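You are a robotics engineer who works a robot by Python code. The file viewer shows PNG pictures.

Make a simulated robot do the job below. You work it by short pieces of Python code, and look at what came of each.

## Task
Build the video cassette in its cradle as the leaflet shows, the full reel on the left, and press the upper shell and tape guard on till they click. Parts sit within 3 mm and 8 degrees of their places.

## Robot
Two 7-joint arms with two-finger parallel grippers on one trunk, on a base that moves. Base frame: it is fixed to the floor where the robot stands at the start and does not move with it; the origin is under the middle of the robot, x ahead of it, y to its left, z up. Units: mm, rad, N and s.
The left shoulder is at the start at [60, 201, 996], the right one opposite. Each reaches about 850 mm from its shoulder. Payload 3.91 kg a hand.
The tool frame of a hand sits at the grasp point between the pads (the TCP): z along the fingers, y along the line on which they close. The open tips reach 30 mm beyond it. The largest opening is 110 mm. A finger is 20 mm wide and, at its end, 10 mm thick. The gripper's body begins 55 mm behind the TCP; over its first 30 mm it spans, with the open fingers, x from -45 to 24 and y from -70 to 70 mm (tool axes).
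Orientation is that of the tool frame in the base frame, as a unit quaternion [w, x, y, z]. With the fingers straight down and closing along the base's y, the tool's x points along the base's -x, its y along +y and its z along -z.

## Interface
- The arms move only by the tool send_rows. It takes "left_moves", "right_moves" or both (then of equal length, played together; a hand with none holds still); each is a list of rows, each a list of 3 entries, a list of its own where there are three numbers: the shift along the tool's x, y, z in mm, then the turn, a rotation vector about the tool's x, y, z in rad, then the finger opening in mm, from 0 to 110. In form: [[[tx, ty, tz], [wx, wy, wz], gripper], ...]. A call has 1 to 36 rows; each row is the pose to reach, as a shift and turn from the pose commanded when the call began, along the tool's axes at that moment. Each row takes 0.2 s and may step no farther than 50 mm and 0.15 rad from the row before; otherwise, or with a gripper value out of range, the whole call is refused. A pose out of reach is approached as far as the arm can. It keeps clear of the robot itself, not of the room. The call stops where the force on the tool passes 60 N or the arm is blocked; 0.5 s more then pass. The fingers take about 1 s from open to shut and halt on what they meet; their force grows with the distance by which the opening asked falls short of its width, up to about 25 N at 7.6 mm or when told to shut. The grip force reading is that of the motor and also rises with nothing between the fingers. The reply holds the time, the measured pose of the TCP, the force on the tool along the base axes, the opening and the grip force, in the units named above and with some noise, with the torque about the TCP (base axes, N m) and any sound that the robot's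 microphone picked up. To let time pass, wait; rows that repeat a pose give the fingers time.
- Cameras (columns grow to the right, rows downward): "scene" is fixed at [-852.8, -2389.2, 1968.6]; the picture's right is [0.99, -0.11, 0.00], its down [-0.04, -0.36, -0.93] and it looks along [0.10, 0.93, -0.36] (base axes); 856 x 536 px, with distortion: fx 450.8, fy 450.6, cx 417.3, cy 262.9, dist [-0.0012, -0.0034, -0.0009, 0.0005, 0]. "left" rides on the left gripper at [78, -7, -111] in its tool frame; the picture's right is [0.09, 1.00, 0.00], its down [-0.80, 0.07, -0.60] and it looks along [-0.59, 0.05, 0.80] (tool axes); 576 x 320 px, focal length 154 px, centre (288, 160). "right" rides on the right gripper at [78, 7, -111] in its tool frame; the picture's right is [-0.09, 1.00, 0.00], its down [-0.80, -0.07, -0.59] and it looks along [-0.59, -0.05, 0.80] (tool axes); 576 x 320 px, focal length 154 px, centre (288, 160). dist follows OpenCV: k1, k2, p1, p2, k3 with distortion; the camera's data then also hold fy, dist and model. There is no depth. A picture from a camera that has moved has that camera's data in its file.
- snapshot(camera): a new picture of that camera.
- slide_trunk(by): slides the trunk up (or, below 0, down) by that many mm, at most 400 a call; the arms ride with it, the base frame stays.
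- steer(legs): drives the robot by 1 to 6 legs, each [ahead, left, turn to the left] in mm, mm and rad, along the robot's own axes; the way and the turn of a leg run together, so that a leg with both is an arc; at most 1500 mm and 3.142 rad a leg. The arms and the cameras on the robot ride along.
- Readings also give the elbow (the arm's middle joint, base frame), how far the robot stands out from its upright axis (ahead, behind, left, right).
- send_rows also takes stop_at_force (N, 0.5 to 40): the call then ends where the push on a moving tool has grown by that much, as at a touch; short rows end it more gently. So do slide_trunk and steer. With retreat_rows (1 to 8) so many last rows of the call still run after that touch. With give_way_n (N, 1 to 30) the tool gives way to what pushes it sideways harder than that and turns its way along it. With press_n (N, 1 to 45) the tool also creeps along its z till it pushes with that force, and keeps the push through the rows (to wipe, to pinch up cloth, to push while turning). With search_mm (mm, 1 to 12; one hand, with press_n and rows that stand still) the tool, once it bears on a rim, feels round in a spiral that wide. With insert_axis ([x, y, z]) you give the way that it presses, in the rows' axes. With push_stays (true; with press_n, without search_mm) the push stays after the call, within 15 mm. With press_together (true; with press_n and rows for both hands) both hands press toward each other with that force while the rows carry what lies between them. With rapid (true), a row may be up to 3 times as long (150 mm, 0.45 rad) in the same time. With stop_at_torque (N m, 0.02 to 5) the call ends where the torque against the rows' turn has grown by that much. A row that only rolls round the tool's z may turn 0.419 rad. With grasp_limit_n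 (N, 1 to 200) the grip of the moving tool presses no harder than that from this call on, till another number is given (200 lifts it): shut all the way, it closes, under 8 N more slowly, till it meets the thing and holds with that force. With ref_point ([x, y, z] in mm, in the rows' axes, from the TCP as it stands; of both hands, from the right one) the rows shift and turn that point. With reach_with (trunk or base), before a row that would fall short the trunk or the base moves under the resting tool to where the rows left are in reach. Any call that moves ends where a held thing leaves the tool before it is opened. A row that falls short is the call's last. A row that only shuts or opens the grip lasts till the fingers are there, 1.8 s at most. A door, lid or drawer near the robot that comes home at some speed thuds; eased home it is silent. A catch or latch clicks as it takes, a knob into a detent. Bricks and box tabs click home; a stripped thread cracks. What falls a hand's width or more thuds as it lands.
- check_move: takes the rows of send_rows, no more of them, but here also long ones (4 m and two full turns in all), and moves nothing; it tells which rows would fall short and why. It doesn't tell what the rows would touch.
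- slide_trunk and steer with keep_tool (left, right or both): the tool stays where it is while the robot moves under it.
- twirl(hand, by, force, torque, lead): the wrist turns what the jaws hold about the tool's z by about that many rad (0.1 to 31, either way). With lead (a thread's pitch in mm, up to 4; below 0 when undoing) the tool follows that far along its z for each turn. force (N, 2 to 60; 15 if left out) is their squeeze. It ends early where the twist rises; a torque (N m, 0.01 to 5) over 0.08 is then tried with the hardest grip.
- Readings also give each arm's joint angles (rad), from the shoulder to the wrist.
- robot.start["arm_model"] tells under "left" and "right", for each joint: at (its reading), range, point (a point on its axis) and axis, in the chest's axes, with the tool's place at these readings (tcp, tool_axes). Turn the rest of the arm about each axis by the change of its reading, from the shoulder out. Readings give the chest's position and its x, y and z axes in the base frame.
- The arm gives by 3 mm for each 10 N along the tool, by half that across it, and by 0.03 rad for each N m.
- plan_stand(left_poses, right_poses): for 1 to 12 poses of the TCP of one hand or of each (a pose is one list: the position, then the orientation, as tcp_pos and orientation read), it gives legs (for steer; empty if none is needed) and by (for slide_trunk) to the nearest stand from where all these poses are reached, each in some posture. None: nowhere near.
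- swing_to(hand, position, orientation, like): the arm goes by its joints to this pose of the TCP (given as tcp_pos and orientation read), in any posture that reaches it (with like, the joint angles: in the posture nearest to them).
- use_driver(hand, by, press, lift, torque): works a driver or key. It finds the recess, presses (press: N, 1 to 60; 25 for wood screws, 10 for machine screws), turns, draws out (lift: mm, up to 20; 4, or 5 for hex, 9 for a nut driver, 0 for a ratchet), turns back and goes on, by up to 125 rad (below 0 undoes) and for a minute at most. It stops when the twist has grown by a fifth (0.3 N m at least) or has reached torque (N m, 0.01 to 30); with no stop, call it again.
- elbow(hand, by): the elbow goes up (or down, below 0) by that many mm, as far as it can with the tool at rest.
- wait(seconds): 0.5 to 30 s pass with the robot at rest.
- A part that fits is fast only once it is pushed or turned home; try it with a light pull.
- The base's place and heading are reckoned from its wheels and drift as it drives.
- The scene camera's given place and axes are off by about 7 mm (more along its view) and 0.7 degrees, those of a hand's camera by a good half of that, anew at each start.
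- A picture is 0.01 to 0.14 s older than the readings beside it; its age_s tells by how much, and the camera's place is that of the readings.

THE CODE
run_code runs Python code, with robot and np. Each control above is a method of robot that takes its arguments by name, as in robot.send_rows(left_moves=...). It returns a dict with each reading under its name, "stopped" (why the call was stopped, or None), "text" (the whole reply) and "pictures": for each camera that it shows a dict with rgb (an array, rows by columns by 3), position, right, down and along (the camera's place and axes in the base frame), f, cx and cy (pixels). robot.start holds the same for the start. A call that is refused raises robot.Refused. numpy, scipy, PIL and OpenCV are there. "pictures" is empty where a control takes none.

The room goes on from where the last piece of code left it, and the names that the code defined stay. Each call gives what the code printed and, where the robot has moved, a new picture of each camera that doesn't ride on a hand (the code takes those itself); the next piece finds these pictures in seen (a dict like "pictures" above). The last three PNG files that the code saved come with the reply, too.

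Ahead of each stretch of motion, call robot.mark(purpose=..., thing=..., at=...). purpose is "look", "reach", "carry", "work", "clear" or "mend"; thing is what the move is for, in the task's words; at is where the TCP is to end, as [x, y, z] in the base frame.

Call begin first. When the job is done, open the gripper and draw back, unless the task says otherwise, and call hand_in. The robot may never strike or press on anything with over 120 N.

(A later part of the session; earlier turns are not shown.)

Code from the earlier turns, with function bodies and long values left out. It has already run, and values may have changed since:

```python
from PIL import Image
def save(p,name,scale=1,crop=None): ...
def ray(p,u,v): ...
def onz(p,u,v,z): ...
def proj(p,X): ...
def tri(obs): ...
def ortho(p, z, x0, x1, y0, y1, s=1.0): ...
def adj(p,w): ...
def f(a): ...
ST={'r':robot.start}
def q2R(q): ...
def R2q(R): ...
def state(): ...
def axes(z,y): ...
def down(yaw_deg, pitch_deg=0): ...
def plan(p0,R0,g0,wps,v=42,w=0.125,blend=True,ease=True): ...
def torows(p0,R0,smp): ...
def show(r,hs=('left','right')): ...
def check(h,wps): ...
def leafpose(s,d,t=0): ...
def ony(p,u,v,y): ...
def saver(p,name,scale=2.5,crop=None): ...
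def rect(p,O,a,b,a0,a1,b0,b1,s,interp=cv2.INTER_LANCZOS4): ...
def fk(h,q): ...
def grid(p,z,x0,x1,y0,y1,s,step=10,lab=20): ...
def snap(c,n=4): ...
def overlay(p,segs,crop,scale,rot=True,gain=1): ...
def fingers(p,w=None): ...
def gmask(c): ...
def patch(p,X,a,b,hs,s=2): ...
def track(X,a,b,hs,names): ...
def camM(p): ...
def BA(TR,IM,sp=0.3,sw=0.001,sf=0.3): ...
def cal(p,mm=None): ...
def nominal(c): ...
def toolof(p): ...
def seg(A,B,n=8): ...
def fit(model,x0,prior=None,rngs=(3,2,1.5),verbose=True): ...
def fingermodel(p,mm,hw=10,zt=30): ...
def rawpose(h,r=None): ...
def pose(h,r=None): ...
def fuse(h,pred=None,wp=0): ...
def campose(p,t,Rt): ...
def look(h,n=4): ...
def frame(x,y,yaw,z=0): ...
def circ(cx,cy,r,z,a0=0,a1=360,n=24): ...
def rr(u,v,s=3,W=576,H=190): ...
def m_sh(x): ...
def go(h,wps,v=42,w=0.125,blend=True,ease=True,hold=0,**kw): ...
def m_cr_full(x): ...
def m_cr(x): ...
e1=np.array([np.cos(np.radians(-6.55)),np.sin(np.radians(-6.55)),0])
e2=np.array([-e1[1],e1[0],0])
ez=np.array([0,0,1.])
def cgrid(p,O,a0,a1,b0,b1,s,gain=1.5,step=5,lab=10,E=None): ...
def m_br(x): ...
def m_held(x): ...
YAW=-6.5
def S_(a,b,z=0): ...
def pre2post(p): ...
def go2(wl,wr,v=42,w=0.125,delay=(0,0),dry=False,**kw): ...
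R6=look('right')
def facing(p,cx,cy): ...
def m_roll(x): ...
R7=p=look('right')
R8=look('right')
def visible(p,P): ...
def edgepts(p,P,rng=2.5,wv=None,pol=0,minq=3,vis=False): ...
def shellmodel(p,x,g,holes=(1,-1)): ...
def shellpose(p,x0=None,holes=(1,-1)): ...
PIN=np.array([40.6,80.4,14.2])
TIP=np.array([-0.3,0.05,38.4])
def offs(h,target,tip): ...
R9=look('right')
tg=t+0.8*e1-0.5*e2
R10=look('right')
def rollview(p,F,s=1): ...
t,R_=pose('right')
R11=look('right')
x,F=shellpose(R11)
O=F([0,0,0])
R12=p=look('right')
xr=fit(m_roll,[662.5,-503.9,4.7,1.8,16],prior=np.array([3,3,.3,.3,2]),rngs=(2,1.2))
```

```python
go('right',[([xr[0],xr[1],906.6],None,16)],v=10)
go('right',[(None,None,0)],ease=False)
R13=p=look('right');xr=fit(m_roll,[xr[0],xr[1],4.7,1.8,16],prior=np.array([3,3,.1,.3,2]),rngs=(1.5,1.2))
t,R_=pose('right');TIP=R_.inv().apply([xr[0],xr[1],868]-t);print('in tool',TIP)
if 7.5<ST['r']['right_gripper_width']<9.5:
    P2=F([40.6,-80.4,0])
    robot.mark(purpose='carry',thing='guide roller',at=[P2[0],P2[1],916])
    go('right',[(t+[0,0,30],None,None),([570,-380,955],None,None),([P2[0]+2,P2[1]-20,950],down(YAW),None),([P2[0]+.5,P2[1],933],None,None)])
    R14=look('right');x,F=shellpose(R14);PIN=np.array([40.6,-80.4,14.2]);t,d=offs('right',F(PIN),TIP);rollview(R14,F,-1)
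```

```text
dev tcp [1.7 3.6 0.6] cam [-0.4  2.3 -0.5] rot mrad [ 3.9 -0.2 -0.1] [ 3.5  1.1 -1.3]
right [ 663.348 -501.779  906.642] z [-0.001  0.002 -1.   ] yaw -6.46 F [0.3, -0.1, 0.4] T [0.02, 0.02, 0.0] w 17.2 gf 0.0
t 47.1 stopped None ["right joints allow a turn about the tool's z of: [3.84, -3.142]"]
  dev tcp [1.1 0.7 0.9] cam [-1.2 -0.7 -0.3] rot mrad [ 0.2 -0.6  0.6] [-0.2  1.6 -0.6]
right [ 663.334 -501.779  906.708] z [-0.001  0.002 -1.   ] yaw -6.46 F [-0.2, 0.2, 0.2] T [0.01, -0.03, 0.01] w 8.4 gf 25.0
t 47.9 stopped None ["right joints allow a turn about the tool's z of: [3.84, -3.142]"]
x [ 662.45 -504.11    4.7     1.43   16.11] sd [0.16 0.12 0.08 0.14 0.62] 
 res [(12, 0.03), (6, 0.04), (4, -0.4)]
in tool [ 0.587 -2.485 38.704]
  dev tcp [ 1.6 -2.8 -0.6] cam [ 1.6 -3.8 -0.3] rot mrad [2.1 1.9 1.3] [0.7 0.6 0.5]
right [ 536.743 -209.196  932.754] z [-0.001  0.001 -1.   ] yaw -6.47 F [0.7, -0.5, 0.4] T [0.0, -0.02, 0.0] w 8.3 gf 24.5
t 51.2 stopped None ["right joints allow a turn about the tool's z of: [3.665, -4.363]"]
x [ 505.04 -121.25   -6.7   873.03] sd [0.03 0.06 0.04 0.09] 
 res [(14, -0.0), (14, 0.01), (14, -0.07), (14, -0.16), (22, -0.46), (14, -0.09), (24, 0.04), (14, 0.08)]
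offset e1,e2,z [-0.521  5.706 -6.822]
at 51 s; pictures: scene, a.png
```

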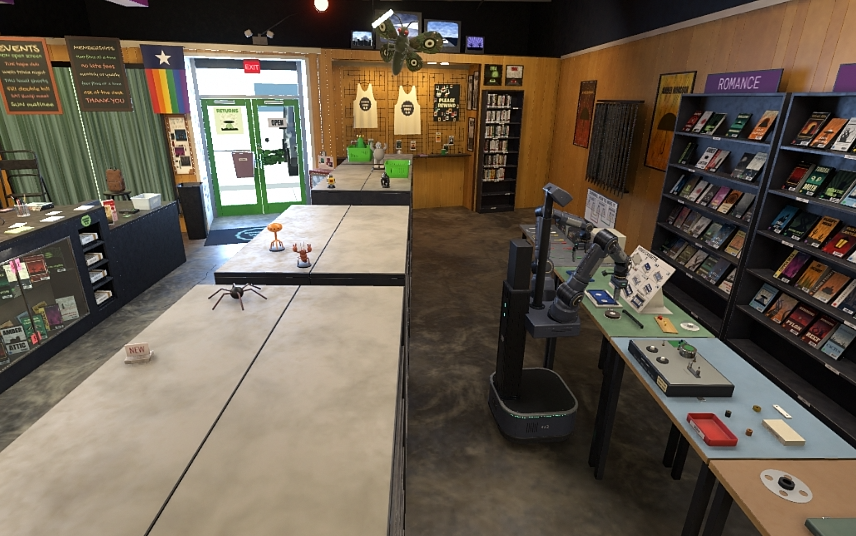

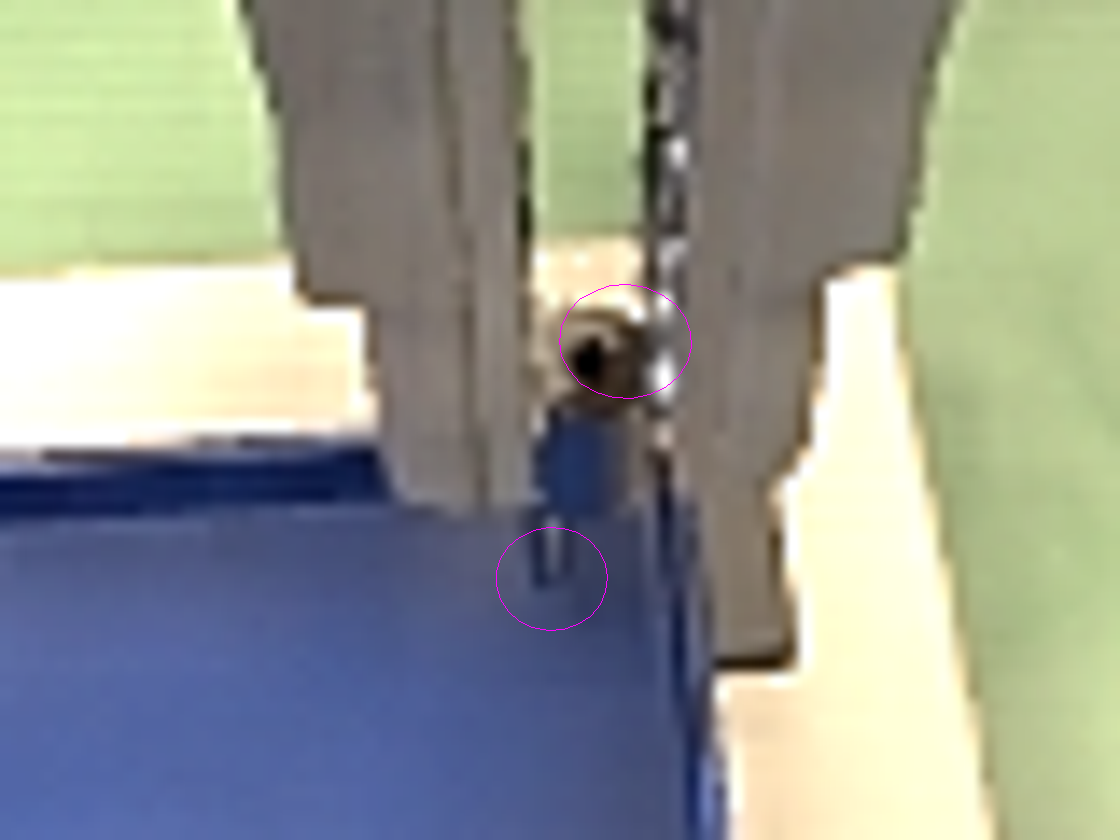

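```python
def toolview(p,z,a=12,b=10,s=24,gain=2):
    t,R_=p['tcp'];M=R_.as_matrix()
    return cgrid(p,t+M[:,2]*z,-a-4,a,-b,b,s,gain,1,2,E=(-M[:,0],M[:,1]))
Image.fromarray(np.vstack([np.hstack([toolview(q,z,9,9,22) for q in(R7,R8,R13,R14)]) for z in(22.6,38.6)])).save('a.png')
```

```text
at 51 s; pictures: a.png
```

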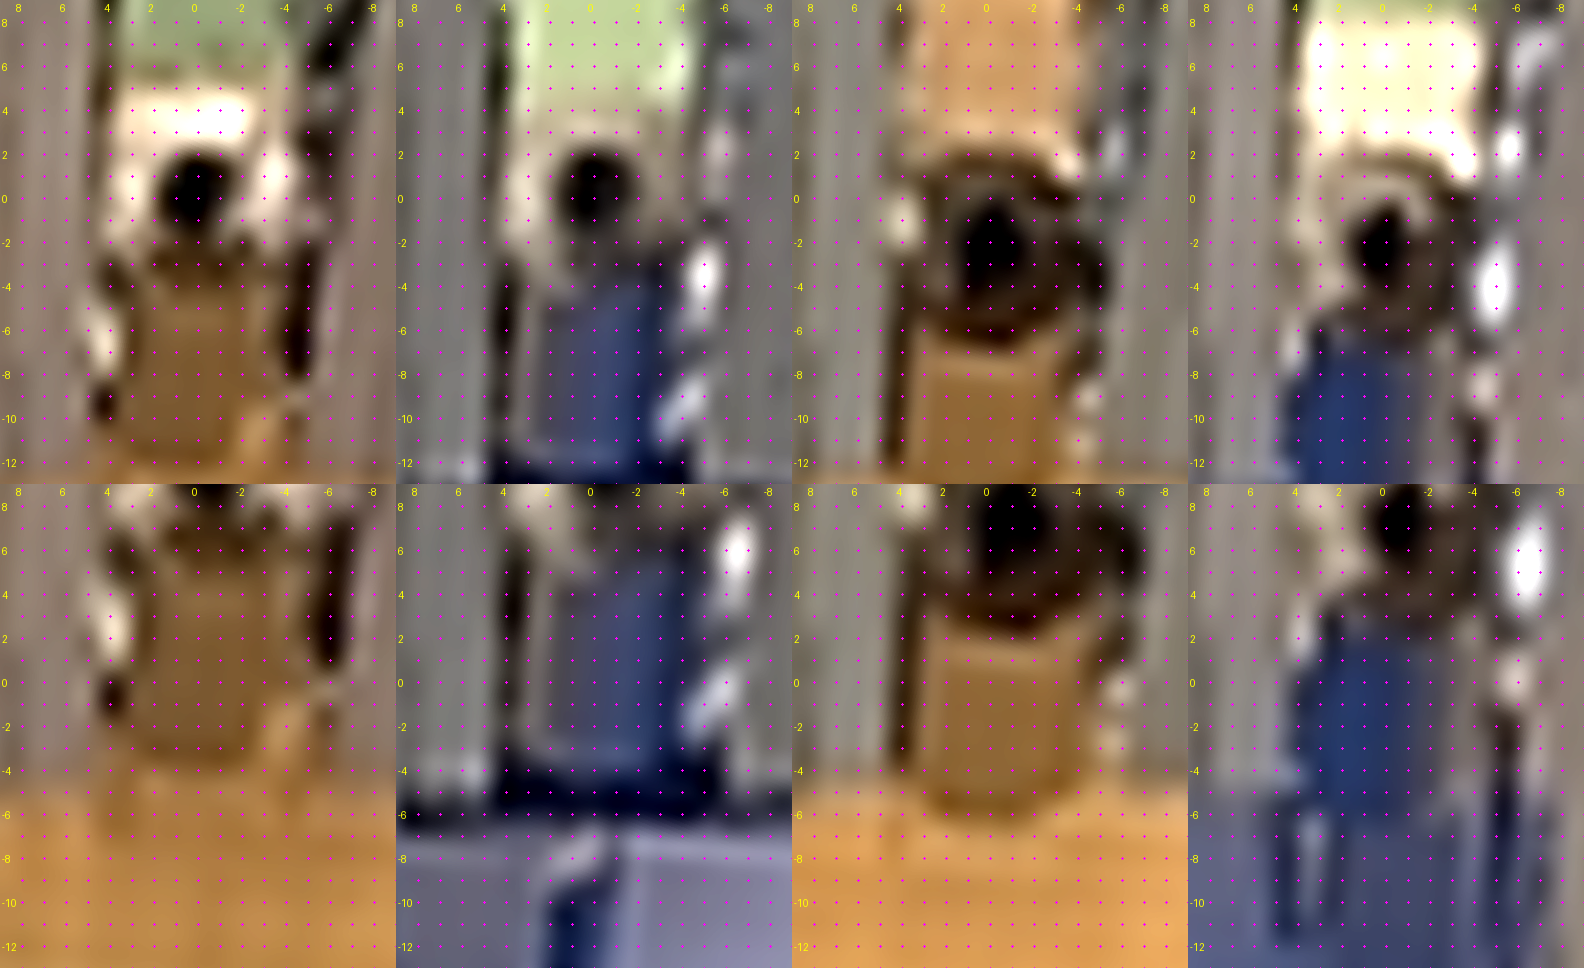

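```python
TIP=np.array([2.1,-0.1,38.7]);t,d=offs('right',F(PIN),TIP)
go('right',[(t+d+[0,0,2.5]-0.4*e1,None,None)],v=6)
R15=look('right');x,F=shellpose(R15);t,d=offs('right',F(PIN),TIP);rollview(R15,F,-1)
```

```text
offset e1,e2,z [ 0.996  3.323 -6.829]
  dev tcp [-0.9  0.3 -1.3] cam [-1.6 -2.4  1.5] rot mrad [-0.7  1.3  0.8] [0.3 3.3 0.3]
right [ 537.396 -206.23   928.453] z [-0.001  0.001 -1.   ] yaw -6.46 F [0.1, -0.2, -0.1] T [0.0, 0.0, 0.03] w 8.3 gf 25.2
t 52.1 stopped None ["right joints allow a turn about the tool's z of: [3.665, -4.363]"]
x [ 505.6  -121.76   -6.42  872.81] sd [0.03 0.05 0.04 0.08] 
 res [(14, -0.08), (14, -0.02), (14, -0.02), (14, -0.17), (22, -0.42), (14, -0.07), (24, 0.04), (14, 0.06)]
offset e1,e2,z [ 1.722  0.066 -2.747]
at 52 s; pictures: scene, a.png
```

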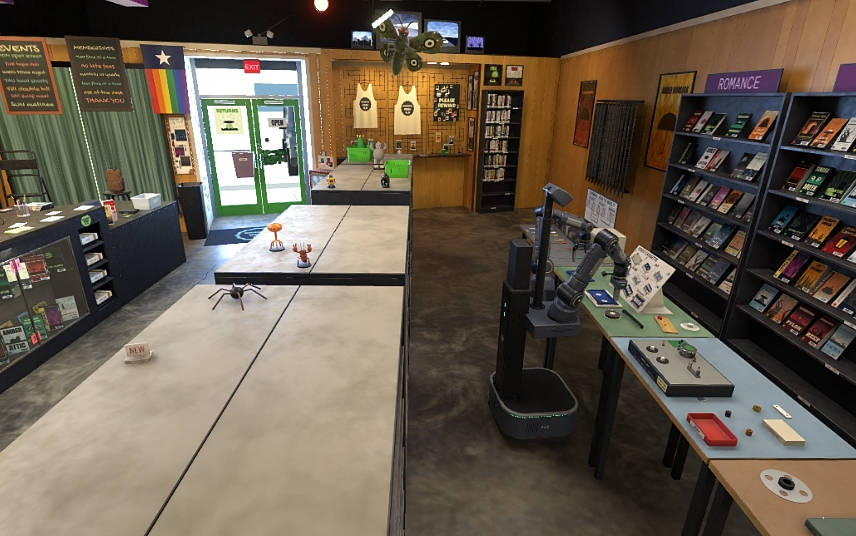

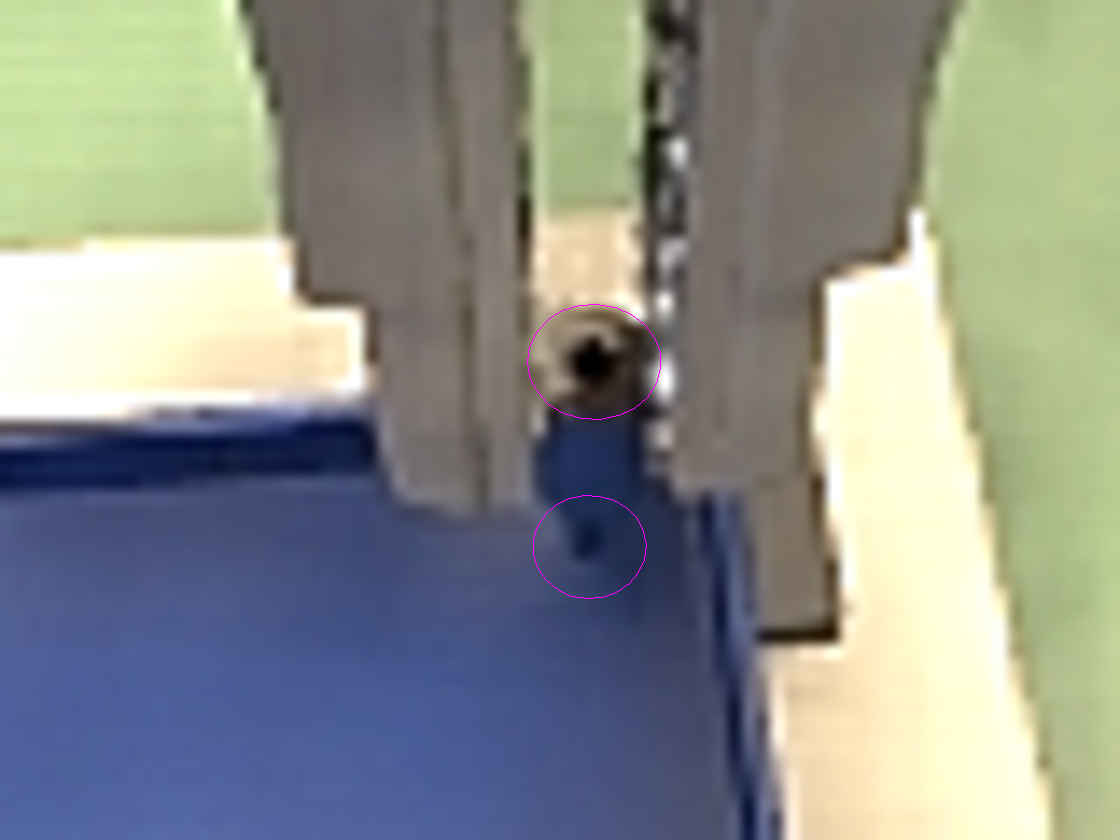

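```python
tg=t+1.7*e1+0.1*e2
r=go('right',[(tg+[0,0,-.8],None,None),([tg[0],tg[1],915],None,None)],v=2.5,stop_at_force=3.5)
R16=look('right');x,F=shellpose(R16);t,d=offs('right',F(PIN),TIP);rollview(R16,F,-1)
```

```text
dev tcp [-0.7  1.   1.2] cam [-1.5  1.1  2.2] rot mrad [ 1.2 -1.4  0.7] [ 1.4 -1.1  0.6]
right [ 538.008 -205.256  916.724] z [-0.     0.002 -1.   ] yaw -6.43 F [0.9, 0.4, 2.3] T [-0.04, -0.01, 0.05] w 8.3 gf 25.4
t 54.3 stopped stopped in row 8 (right hand): the force on the tool changed by as much as was asked; the commanded pose now lies on the row's line, as far along as the tool got ["right joints allow a turn about the tool's z of: [3.665, -4.363]", "stopped in row 8 (right hand): the force on the tool changed by as much as was asked; the commanded pose now lies on the row's line, as far along as the tool got"]
x [ 505.63 -121.14   -6.48  873.89] sd [0.03 0.05 0.05 0.07] 
 res [(14, -0.09), (14, 0.01), (14, -0.04), (14, -0.08), (21, -0.31), (14, -0.03), (22, 0.03), (14, 0.06)]
offset e1,e2,z [ 1.052 -0.456 10.065]
at 54 s; pictures: scene, a.png
```

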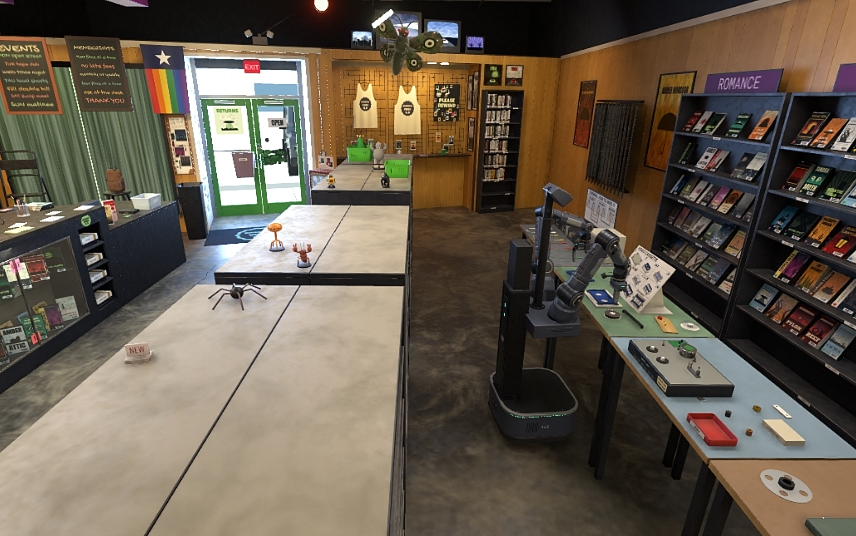

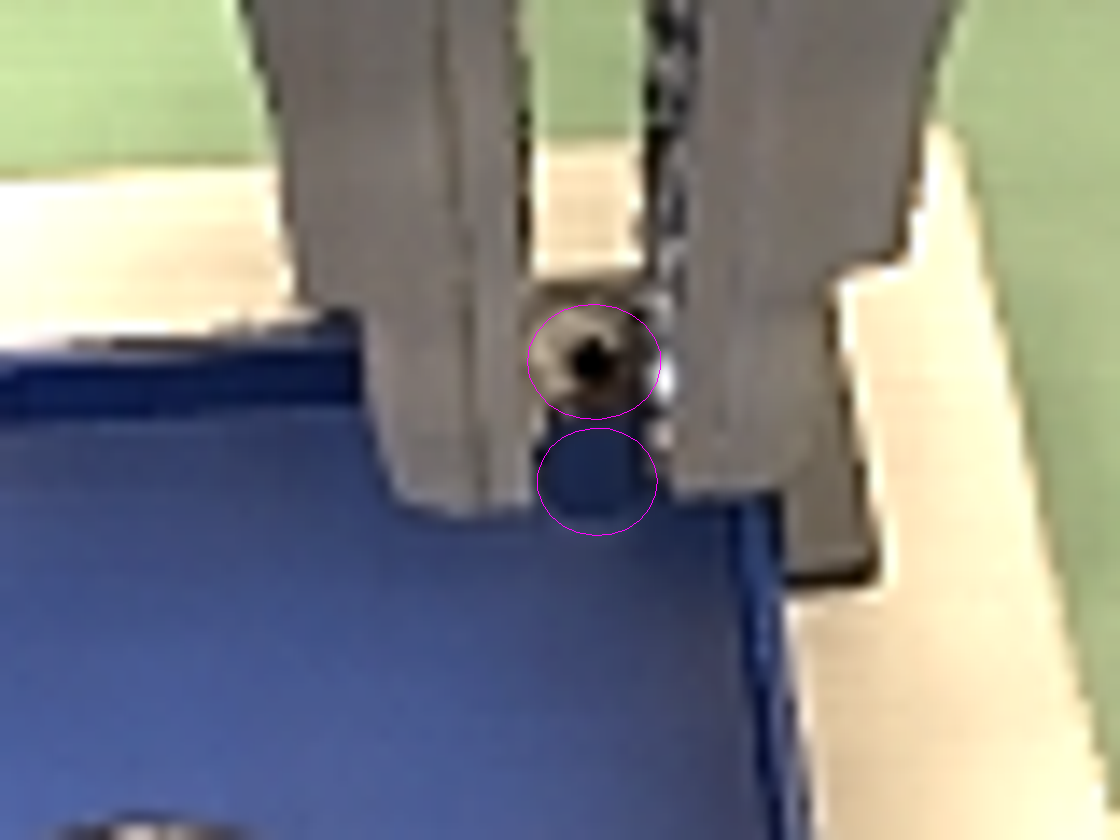

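```python
YEL=dict(wv=np.array([0,0,1.]),minq=2)
def yelmodel(p,x,g,zt=None):
    Fy=frame(x[0],x[1],x[2],x[3]);T,Lh,H=g
    return [(p,Fy(seg([T,-Lh+2,0],[T,Lh-2,0],8))),(p,Fy(seg([-T,-Lh+2,0],[-T,Lh-2,0],8))),(p,Fy(seg([-T,-Lh+2,-H],[-T,Lh-2,-H],8)))]+[(p,Fy(seg([-1,s*Lh,0],[1,s*Lh,0],3))) for s in(1,-1)]+[(p,Fy(seg([-T,s*Lh,-4],[-T,s*Lh,-H+4],4))) for s in(1,-1)]
xy=fit(lambda x:yelmodel(R6,[x[0],x[1],x[2],x[3]],x[4:7])+yelmodel(R12,[x[0]+x[7],x[1]+x[8],x[2],x[3]],x[4:7]),[672.1,-470.3,-40,883.8,2.8,11.5,16,0,-.8],prior=np.array([3,3,9,1,1,2,2,.3,.3]),rngs=(2,1.5,1.2))
t,R_=pose('right')
robot.mark(purpose='clear',thing='guide roller',at=(t+[0,0,22]).tolist())
go('right',[(t+[0,0,.8],None,18)],ease=False,hold=2)
robot.mark(purpose='reach',thing='yellow plate',at=[xy[0],xy[1],907])
go('right',[(t+[0,0,24],None,24),([575,-380,955],down(-20),32),([665,-465,945],down(xy[2]),34),([xy[0],xy[1],922],down(xy[2]),34)])
GY=xy[4:7];ZY=xy[3]
R17=look('right');x=fit(lambda x:yelmodel(R17,[*x,ZY],GY),xy[:3],prior=np.ones(3)*5,rngs=(2.5,1.5,1.2))
overlay(R17,[c[1] for c in yelmodel(R17,[*x,ZY],GY)],(230,90,390,180),9,gain=1.3).save('a.png')
```

```text
x [ 672.64 -470.14  -38.68  883.53    2.81   11.69   15.21    0.13   -0.92] sd [0.15 0.27 0.44 0.49 0.08 0.11 0.31 0.21 0.31] 
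 res [(8, 0.17), (8, -0.03), (8, -0.06), (3, -0.18), (3, 0.07), (2, -0.19), (4, -0.01), (8, -0.22), (8, 0.03), (8, 0.06), (3, 0.1), (3, -0.19), (4, 0.04), (3, -0.08)]
  dev tcp [ 0.1 -2.6 -0.5] cam [ 0.5 -1.4  0.5] rot mrad [-2.1 -0.1  0. ] [-1.7  2.4  0. ]
right [ 538.078 -205.755  917.519] z [-0.     0.002 -1.   ] yaw -6.43 F [-0.7, -0.3, -0.4] T [0.01, 0.01, 0.0] w 18.1 gf 0.2
t 55.3 stopped None ["right joints allow a turn about the tool's z of: [3.665, -4.363]"]
  dev tcp [ 0.7 -0.5  2.9] cam [-0.9 -0.5  1.5] rot mrad [2.6 1.2 4.4] [1.3 1.5 5. ]
right [ 672.58  -470.429  923.269] z [-0.001  0.001 -1.   ] yaw -38.53 F [-0.3, -0.7, -0.1] T [-0.01, -0.03, 0.01] w 33.8 gf 0.1
t 58.5 stopped None ["right joints allow a turn about the tool's z of: [3.316, -3.84]"]
x [ 671.26 -470.31  -38.85] sd [0.1  0.12 0.87] 
 res [(8, -0.14), (8, 0.26), (8, 0.0), (3, 0.14), (3, 0.2), (4, 0.23), (4, 0.13)]
at 59 s; pictures: scene, a.png
```

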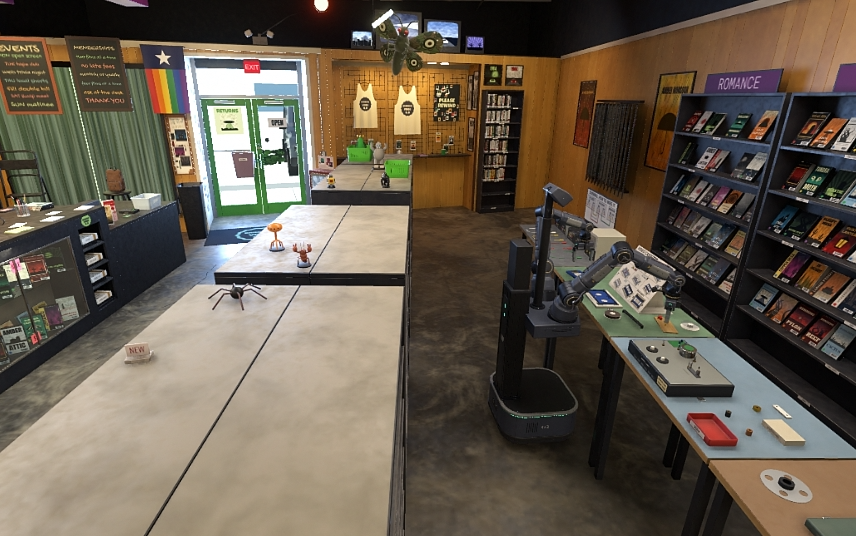

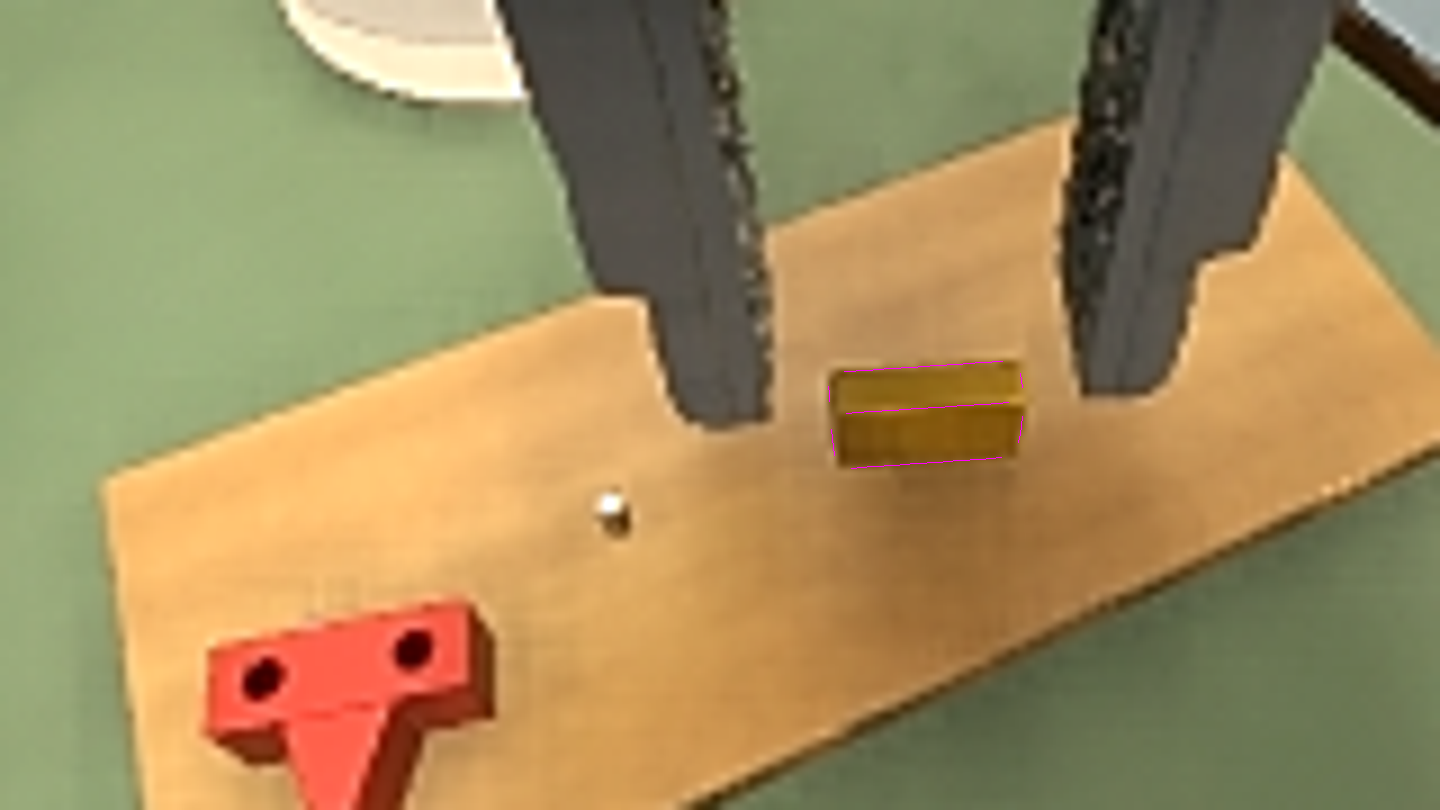

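```python
Fy=frame(*x,907.5)
go('right',[(Fy([-3.2,0,0]),down(x[2]),32)],v=10)
p=look('right');x=fit(lambda x:yelmodel(p,[*x,ZY],GY),x,prior=np.ones(3)*5,rngs=(3,1.5,1.2))
go('right',[(None,None,12)],ease=False)
t,R_=pose('right');q=R_.inv().apply([x[0],x[1],ZY]-t);q[1]=0;q=t+R_.apply(q)
R18=look('right');x=fit(lambda x:yelmodel(R18,[*x,ZY],GY)[:3],[q[0],q[1],x[2]],prior=np.array([1,1,5]),rngs=(2.5,1.5,1.2))
TIP=R_.inv().apply([x[0],x[1],ZY-GY[2]]-t);print(TIP)
overlay(R18,[c[1] for c in yelmodel(R18,[*x,ZY],GY)],(250,110,330,170),14,gain=1.3).save('a.png')
```

```text
dev tcp [ 0.5 -0.1 -1.7] cam [-1.   0.2  0.4] rot mrad [ 3.2  3.1 -0.8] [ 2.1  2.4 -2.6]
right [ 668.711 -468.287  907.332] z [-0.001  0.001 -1.   ] yaw -38.88 F [0.6, -0.1, 0.2] T [-0.02, 0.0, -0.02] w 33.8 gf 0.1
t 59.6 stopped None ["right joints allow a turn about the tool's z of: [3.316, -3.84]"]
x [ 671.26 -471.24  -40.13] sd [0.1  0.11 0.95] 
 res [(8, -0.01), (8, 0.1), (8, -0.08), (3, 0.74), (3, -0.16), (4, -0.02), (4, 0.01)]
  dev tcp [ 0.2 -0.  -1.2] cam [-0.   0.3  0.5] rot mrad [ 1.8 -5.8 -0.4] [ 0.1 -5.3 -0.1]
right [ 668.732 -468.257  907.239] z [ 0.001  0.001 -1.   ] yaw -38.88 F [0.9, -0.1, -0.1] T [0.01, 0.01, -0.01] w 22.9 gf 25.6
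t 60.6 stopped None ["right joints allow a turn about the tool's z of: [3.316, -3.84]"]
x [ 672.15 -470.96  -39.44] sd [0.77 0.93 0.86] 
 res [(8, -0.01), (8, 0.14), (8, -0.07)]
[-4.359 -0.007 38.922]
at 61 s; pictures: scene, a.png
```

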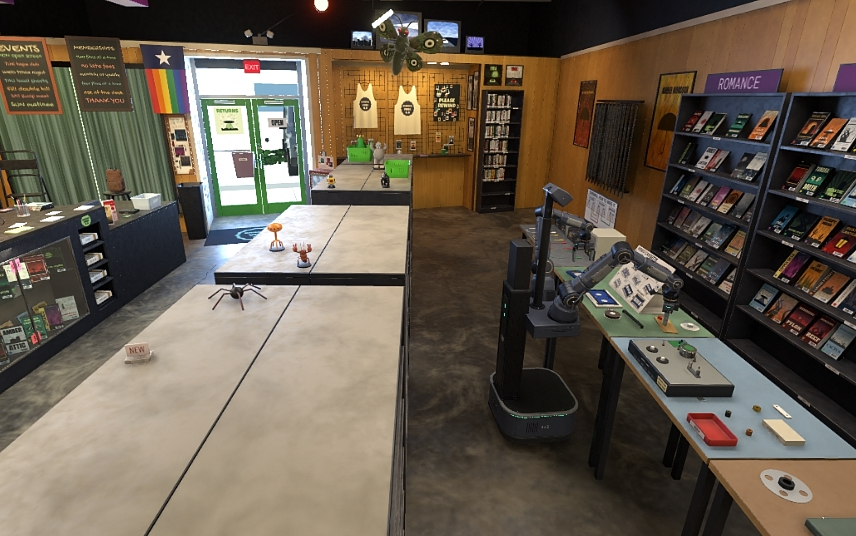

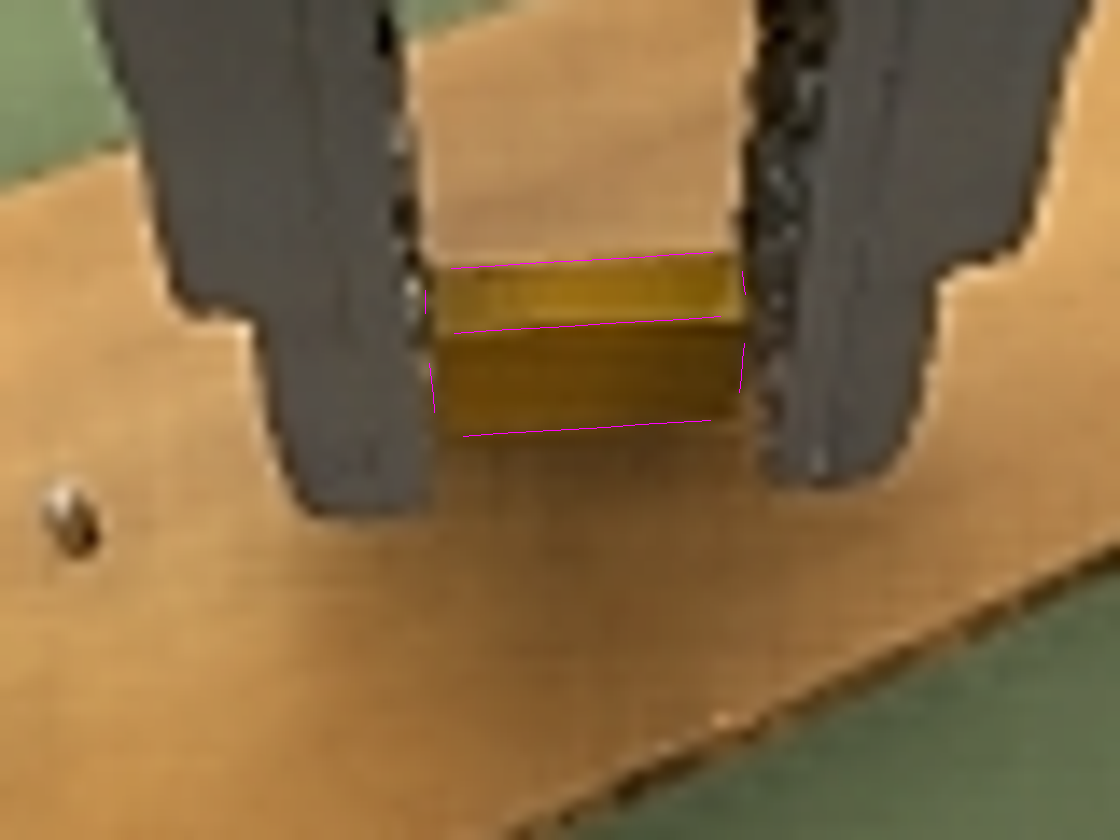

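```python
SLOT=np.array([39.2,0,6.5]);t,R_=pose('right');Rn=down(YAW+0.3)
tg=F(SLOT)-Rn.apply(TIP)
robot.mark(purpose='carry',thing='yellow plate',at=(tg-[0,0,6.5]).tolist())
go('right',[(t+[0,0,30],None,None),([570,-370,955],down(-20),None),(tg+[0,-25,28],Rn,None),(tg+[0,0,7],None,None)])
R19=look('right');x,F=shellpose(R19);t,d=offs('right',F(SLOT),TIP)
def box(a0,a1,b0,b1,z):return np.array([[a0,b0,z],[a1,b0,z],[a1,b1,z],[a0,b1,z],[a0,b0,z]],float)
def yelview(p,F):
    tt,R_=p['tcp']
    overlay(p,[tt+R_.apply(TIP+box(-2.8,2.8,-11.7,11.7,-15.2)),F(box(33.9,44.5,-14.2,14.2,0)),F(circ(40.6,-80.4,4.75,16)),F(circ(40.6,80.4,4.75,16))],(190,100,390,170),9,gain=1.8).save('a.png')
yelview(R19,F)
```

```text
dev tcp [ 2.8 -0.2 -1.7] cam [ 1.3 -0.5 -0.4] rot mrad [ 2.1  1.9 -3.9] [-1.8  0.8 -6.2]
right [ 541.397 -125.301  925.695] z [-0.001  0.    -1.   ] yaw -6.37 F [-0.4, -1.0, -0.4] T [0.0, 0.0, -0.01] w 22.9 gf 24.6
t 64.0 stopped None ["right joints allow a turn about the tool's z of: [3.316, -4.538]"]
x [ 505.22 -122.59   -6.42  873.86] sd [0.03 0.04 0.05 0.07] 
 res [(14, -0.07), (14, -0.11), (14, -0.06), (14, 0.03), (9, -0.33), (14, -0.03), (24, 0.02), (14, -0.04)]
offset e1,e2,z [-1.383 -1.352 -6.405]
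at 64 s; pictures: scene, a.png
```

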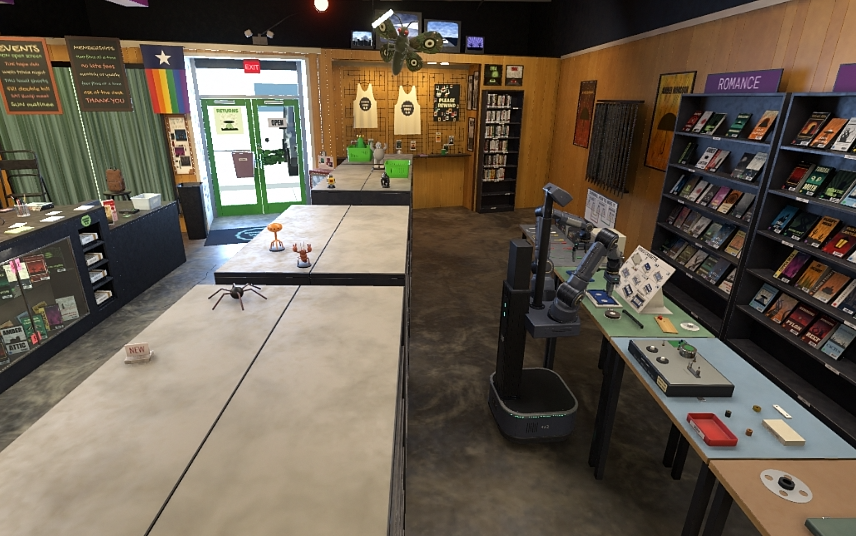

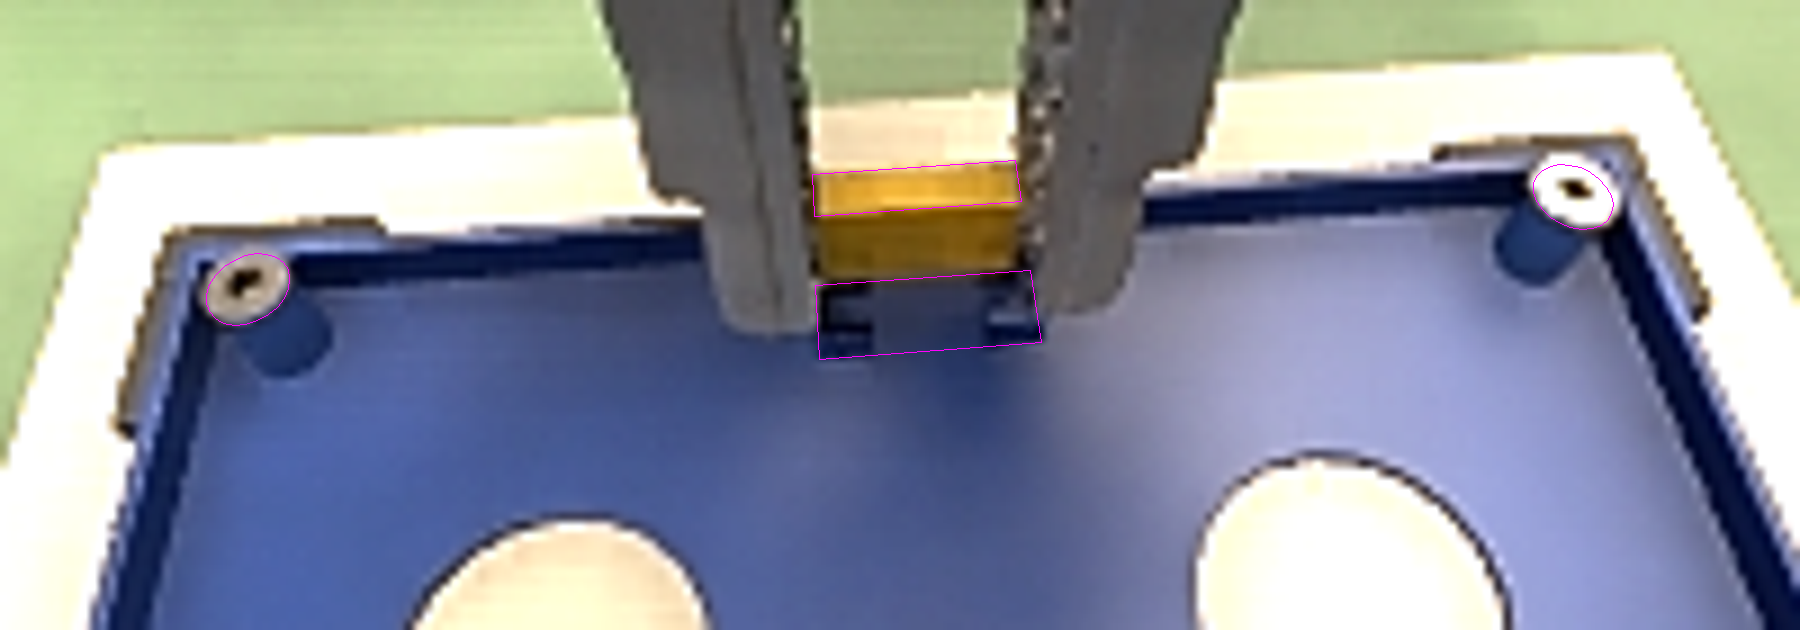

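```python
go('right',[(t-1.0*e1-1.35*e2+[0,0,d[2]+2],None,None)],v=6)
p=look('right');x,F=shellpose(p);t,d=offs('right',F(SLOT),TIP)
c=d-0.3*e1;c[2]=0
r=go('right',[(t+c+[0,0,-.5],None,None),(t+c+[0,0,d[2]-7.5],None,None)],v=2.5,stop_at_force=3.5)
R20=look('right');x,F=shellpose(R20);t,d=offs('right',F(SLOT),TIP);yelview(R20,F)
```

```text
dev tcp [1.6 1.1 1.7] cam [1.5 0.2 1.1] rot mrad [ 3.7 -5.  -3. ] [-0.4 -2.9 -4.6]
right [ 541.763 -125.877  922.684] z [ 0.003  0.002 -1.   ] yaw -6.58 F [2.0, 1.9, 6.6] T [0.05, -0.12, 0.0] w 22.9 gf 24.6
t 64.8 stopped None ["right joints allow a turn about the tool's z of: [3.316, -4.538]"]
x [ 506.03 -121.55   -6.59  873.23] sd [0.03 0.04 0.05 0.07] 
 res [(14, -0.04), (14, -0.05), (14, -0.07), (14, -0.01), (9, -0.15), (14, -0.02), (24, 0.01), (14, -0.04)]
offset e1,e2,z [-1.27   0.124 -4.042]
  dev tcp [-0.5 -1.2 11.6] cam [ 0.4 -0.4 13.3] rot mrad [-0.1 -2.9  0.8] [-2.9 -4.3  0.8]
right [ 540.175 -126.365  923.55 ] z [ 0.007  0.    -1.   ] yaw -6.54 F [0.1, -0.2, 0.7] T [0.01, -0.01, -0.04] w 22.9 gf 24.8
t 65.9 stopped stopped in row 3 (right hand): the force on the tool changed by as much as was asked; the commanded pose now lies on the row's line, as far along as the tool got ["right joints allow a turn about the tool's z of: [3.316, -4.538]", "stopped in row 3 (right hand): the force on the tool changed by as much as was asked; the commanded pose now lies on the row's line, as far along as the tool got"]
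x [ 505.8  -121.85   -6.52  873.97] sd [0.03 0.04 0.05 0.07] 
 res [(14, -0.04), (14, -0.08), (14, -0.05), (14, -0.04), (8, -0.09), (14, -0.07), (24, 0.01), (14, -0.04)]
offset e1,e2,z [-0.092  0.557 -4.185]
at 66 s; pictures: scene, a.png
```

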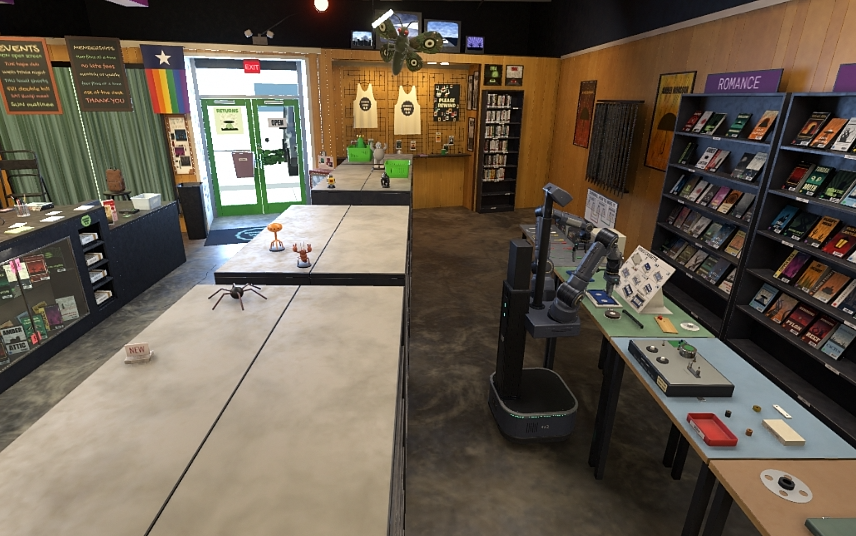

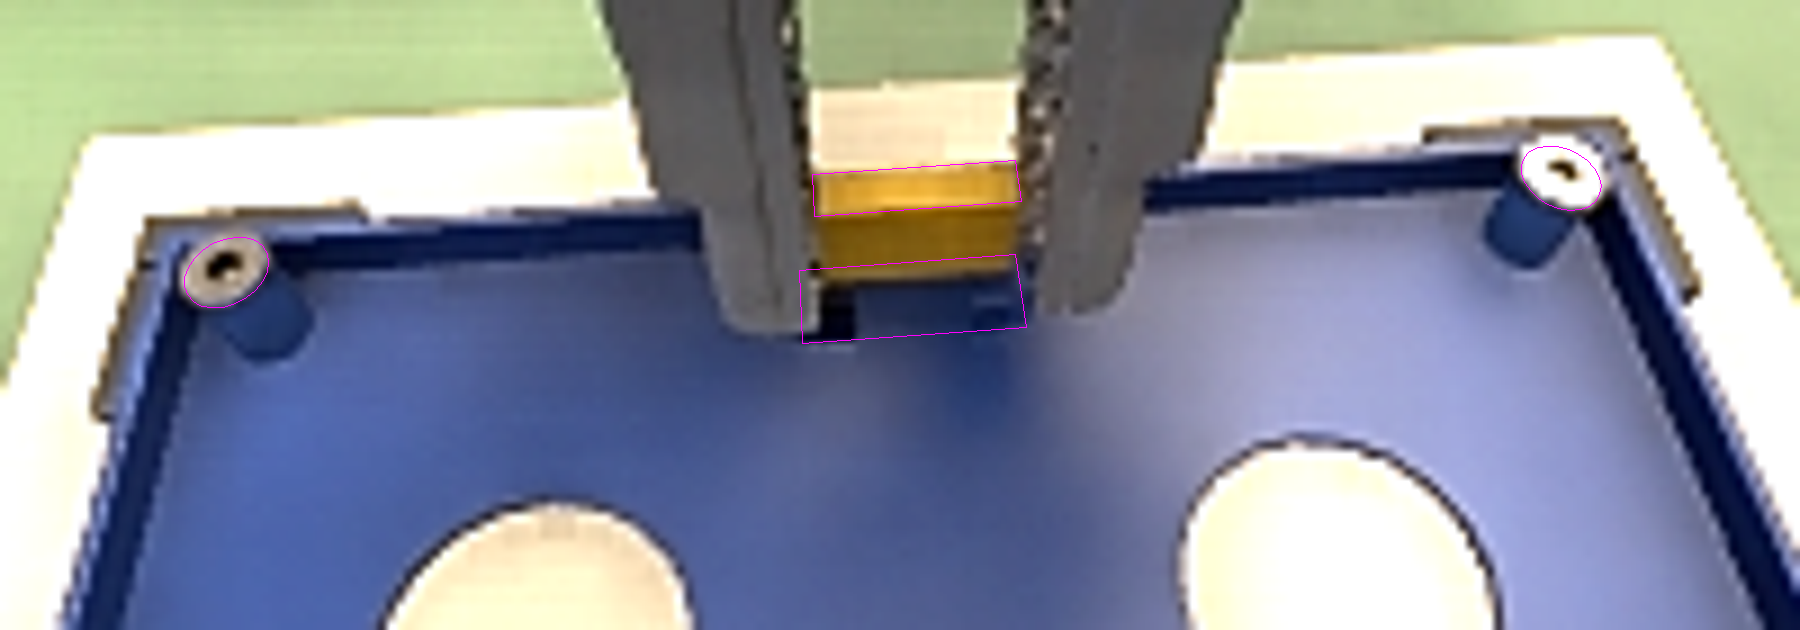

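```python
CAMT=R20['tcp'][1].inv().apply(R20['position']-R20['tcp'][0]);print(CAMT)
def deeper(tip,dz):return CAMT+(tip-CAMT)*(1+dz/(tip[2]-CAMT[2]))
TIP0=TIP.copy();TIP2=deeper(TIP,4.0);t,d=offs('right',F(SLOT),TIP2)
c=d.copy();c[2]=0
r=go('right',[(t+c+[0,0,.7],None,None),(t+c+[0,0,-8],None,None)],v=2.2,stop_at_force=3.5)
R21=look('right');x,F=shellpose(R21);t,d=offs('right',F(SLOT),TIP2);yelview(R21,F)
```

```text
[  81.199    7.415 -109.916]
offset e1,e2,z [-2.418  0.752 -0.201]
  dev tcp [-0.7 -0.7  8. ] cam [-1.   1.5  8.5] rot mrad [-2.6  0.9  2. ] [-2.6 -0.1 -0.9]
right [ 537.034 -124.914  923.836] z [ 0.006 -0.002 -1.   ] yaw -6.51 F [-0.1, -0.4, 0.3] T [0.0, -0.05, 0.0] w 22.9 gf 24.8
t 67.3 stopped stopped in row 4 (right hand): the force on the tool changed by as much as was asked; the commanded pose now lies on the row's line, as far along as the tool got ["right joints allow a turn about the tool's z of: [3.316, -4.538]", "stopped in row 4 (right hand): the force on the tool changed by as much as was asked; the commanded pose now lies on the row's line, as far along as the tool got"]
x [ 505.12 -122.14   -6.46  874.23] sd [0.03 0.04 0.05 0.07] 
 res [(14, -0.05), (14, -0.04), (14, 0.0), (14, -0.0), (8, -0.17), (14, -0.05), (24, 0.0), (14, -0.04)]
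offset e1,e2,z [ 0.234 -0.556 -0.231]
at 67 s; pictures: scene, a.png
```

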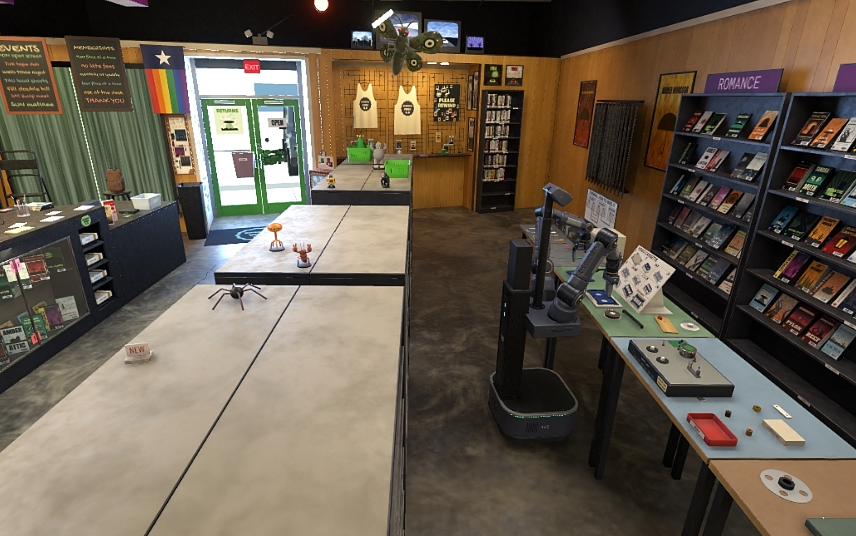

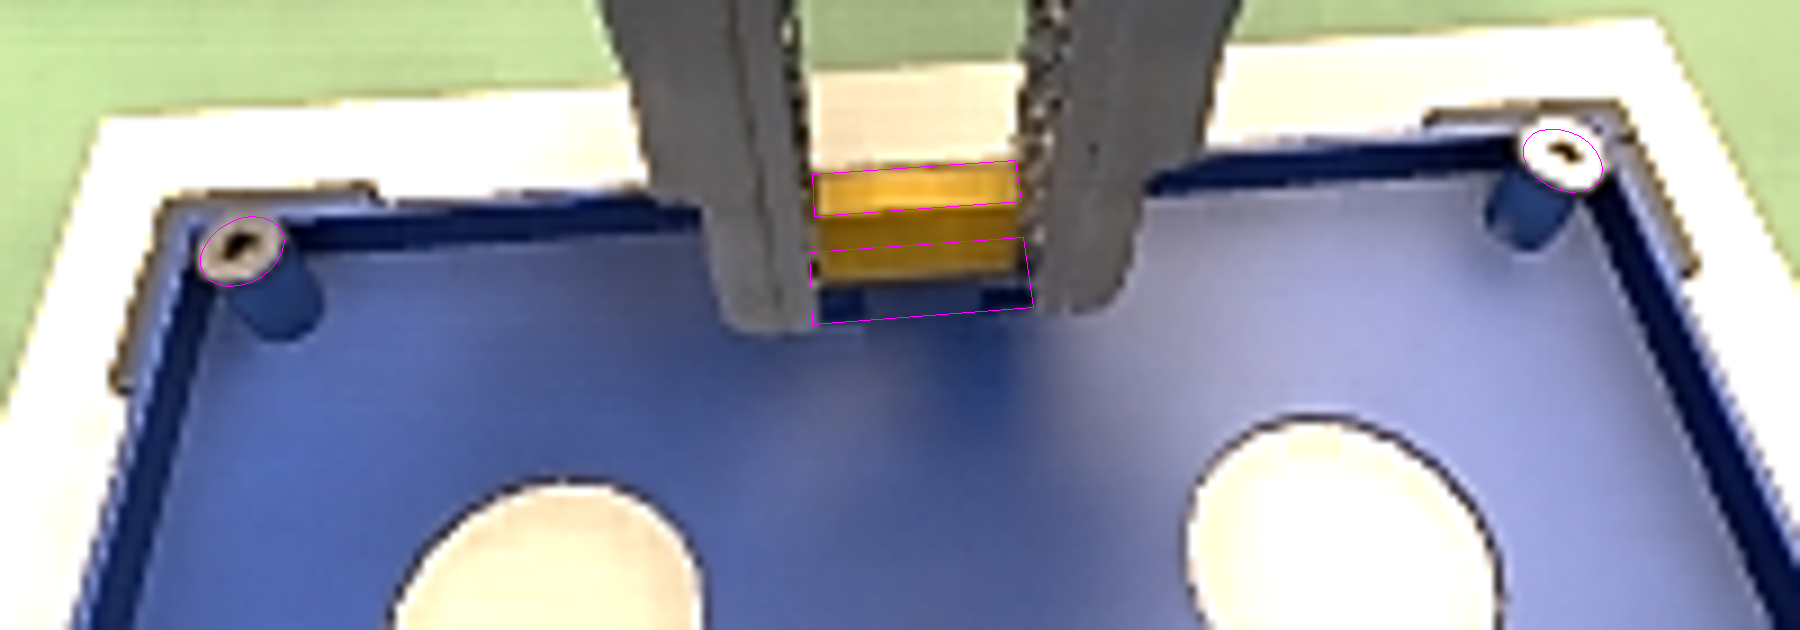

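```python
ims=[]
for p in(R11,R16,R19,R20,R21,R9):
    x_,F_=shellpose(p);E1=F_([1,0,0])-F_([0,0,0]);E2=F_([0,1,0])-F_([0,0,0])
    ims.append(cgrid(p,F_([0,0,6.5]),27,49,-19,19,22,2.6,1,2,E=(E1,E2)));print(((p['position']-F_([0,0,0]))@np.c_[E1,E2,ez]))
Image.fromarray(np.vstack([np.hstack(ims[i:i+2]) for i in(0,2,4)])).save('a.png')
```

```text
x [ 504.28 -122.75   -6.63  873.56] sd [0.03 0.04 0.05 0.09] 
 res [(14, 0.02), (14, -0.04), (14, -0.1), (14, 0.01), (24, 0.3), (14, -0.08), (24, 0.02), (14, -0.02)]
[-30.012  16.161 185.647]
x [ 505.63 -121.14   -6.48  873.89] sd [0.03 0.05 0.05 0.07] 
 res [(14, -0.09), (14, 0.01), (14, -0.04), (14, -0.08), (21, -0.31), (14, -0.03), (22, 0.03), (14, 0.06)]
[-39.513 -72.808 152.79 ]
x [ 505.22 -122.59   -6.42  873.86] sd [0.03 0.04 0.05 0.07] 
 res [(14, -0.07), (14, -0.11), (14, -0.06), (14, 0.03), (9, -0.33), (14, -0.03), (24, 0.02), (14, -0.04)]
[-44.861   8.695 161.811]
x [ 505.8  -121.85   -6.52  873.97] sd [0.03 0.04 0.05 0.07] 
 res [(14, -0.04), (14, -0.08), (14, -0.05), (14, -0.04), (8, -0.09), (14, -0.07), (24, 0.01), (14, -0.04)]
[-47.265   6.747 158.951]
x [ 505.12 -122.14   -6.46  874.23] sd [0.03 0.04 0.05 0.07] 
 res [(14, -0.05), (14, -0.04), (14, 0.0), (14, -0.0), (8, -0.17), (14, -0.05), (24, 0.0), (14, -0.04)]
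[-49.895   8.491 158.971]
x [ 506.29 -123.13   -6.38  873.45] sd [0.03 0.07 0.05 0.09] 
 res [(14, 0.02), (14, 0.02), (14, -0.0), (14, -0.0), (20, 0.11), (14, -0.01), (24, 0.0), (14, -0.01)]
[-42.036  88.724 166.203]
at 67 s; pictures: a.png
```

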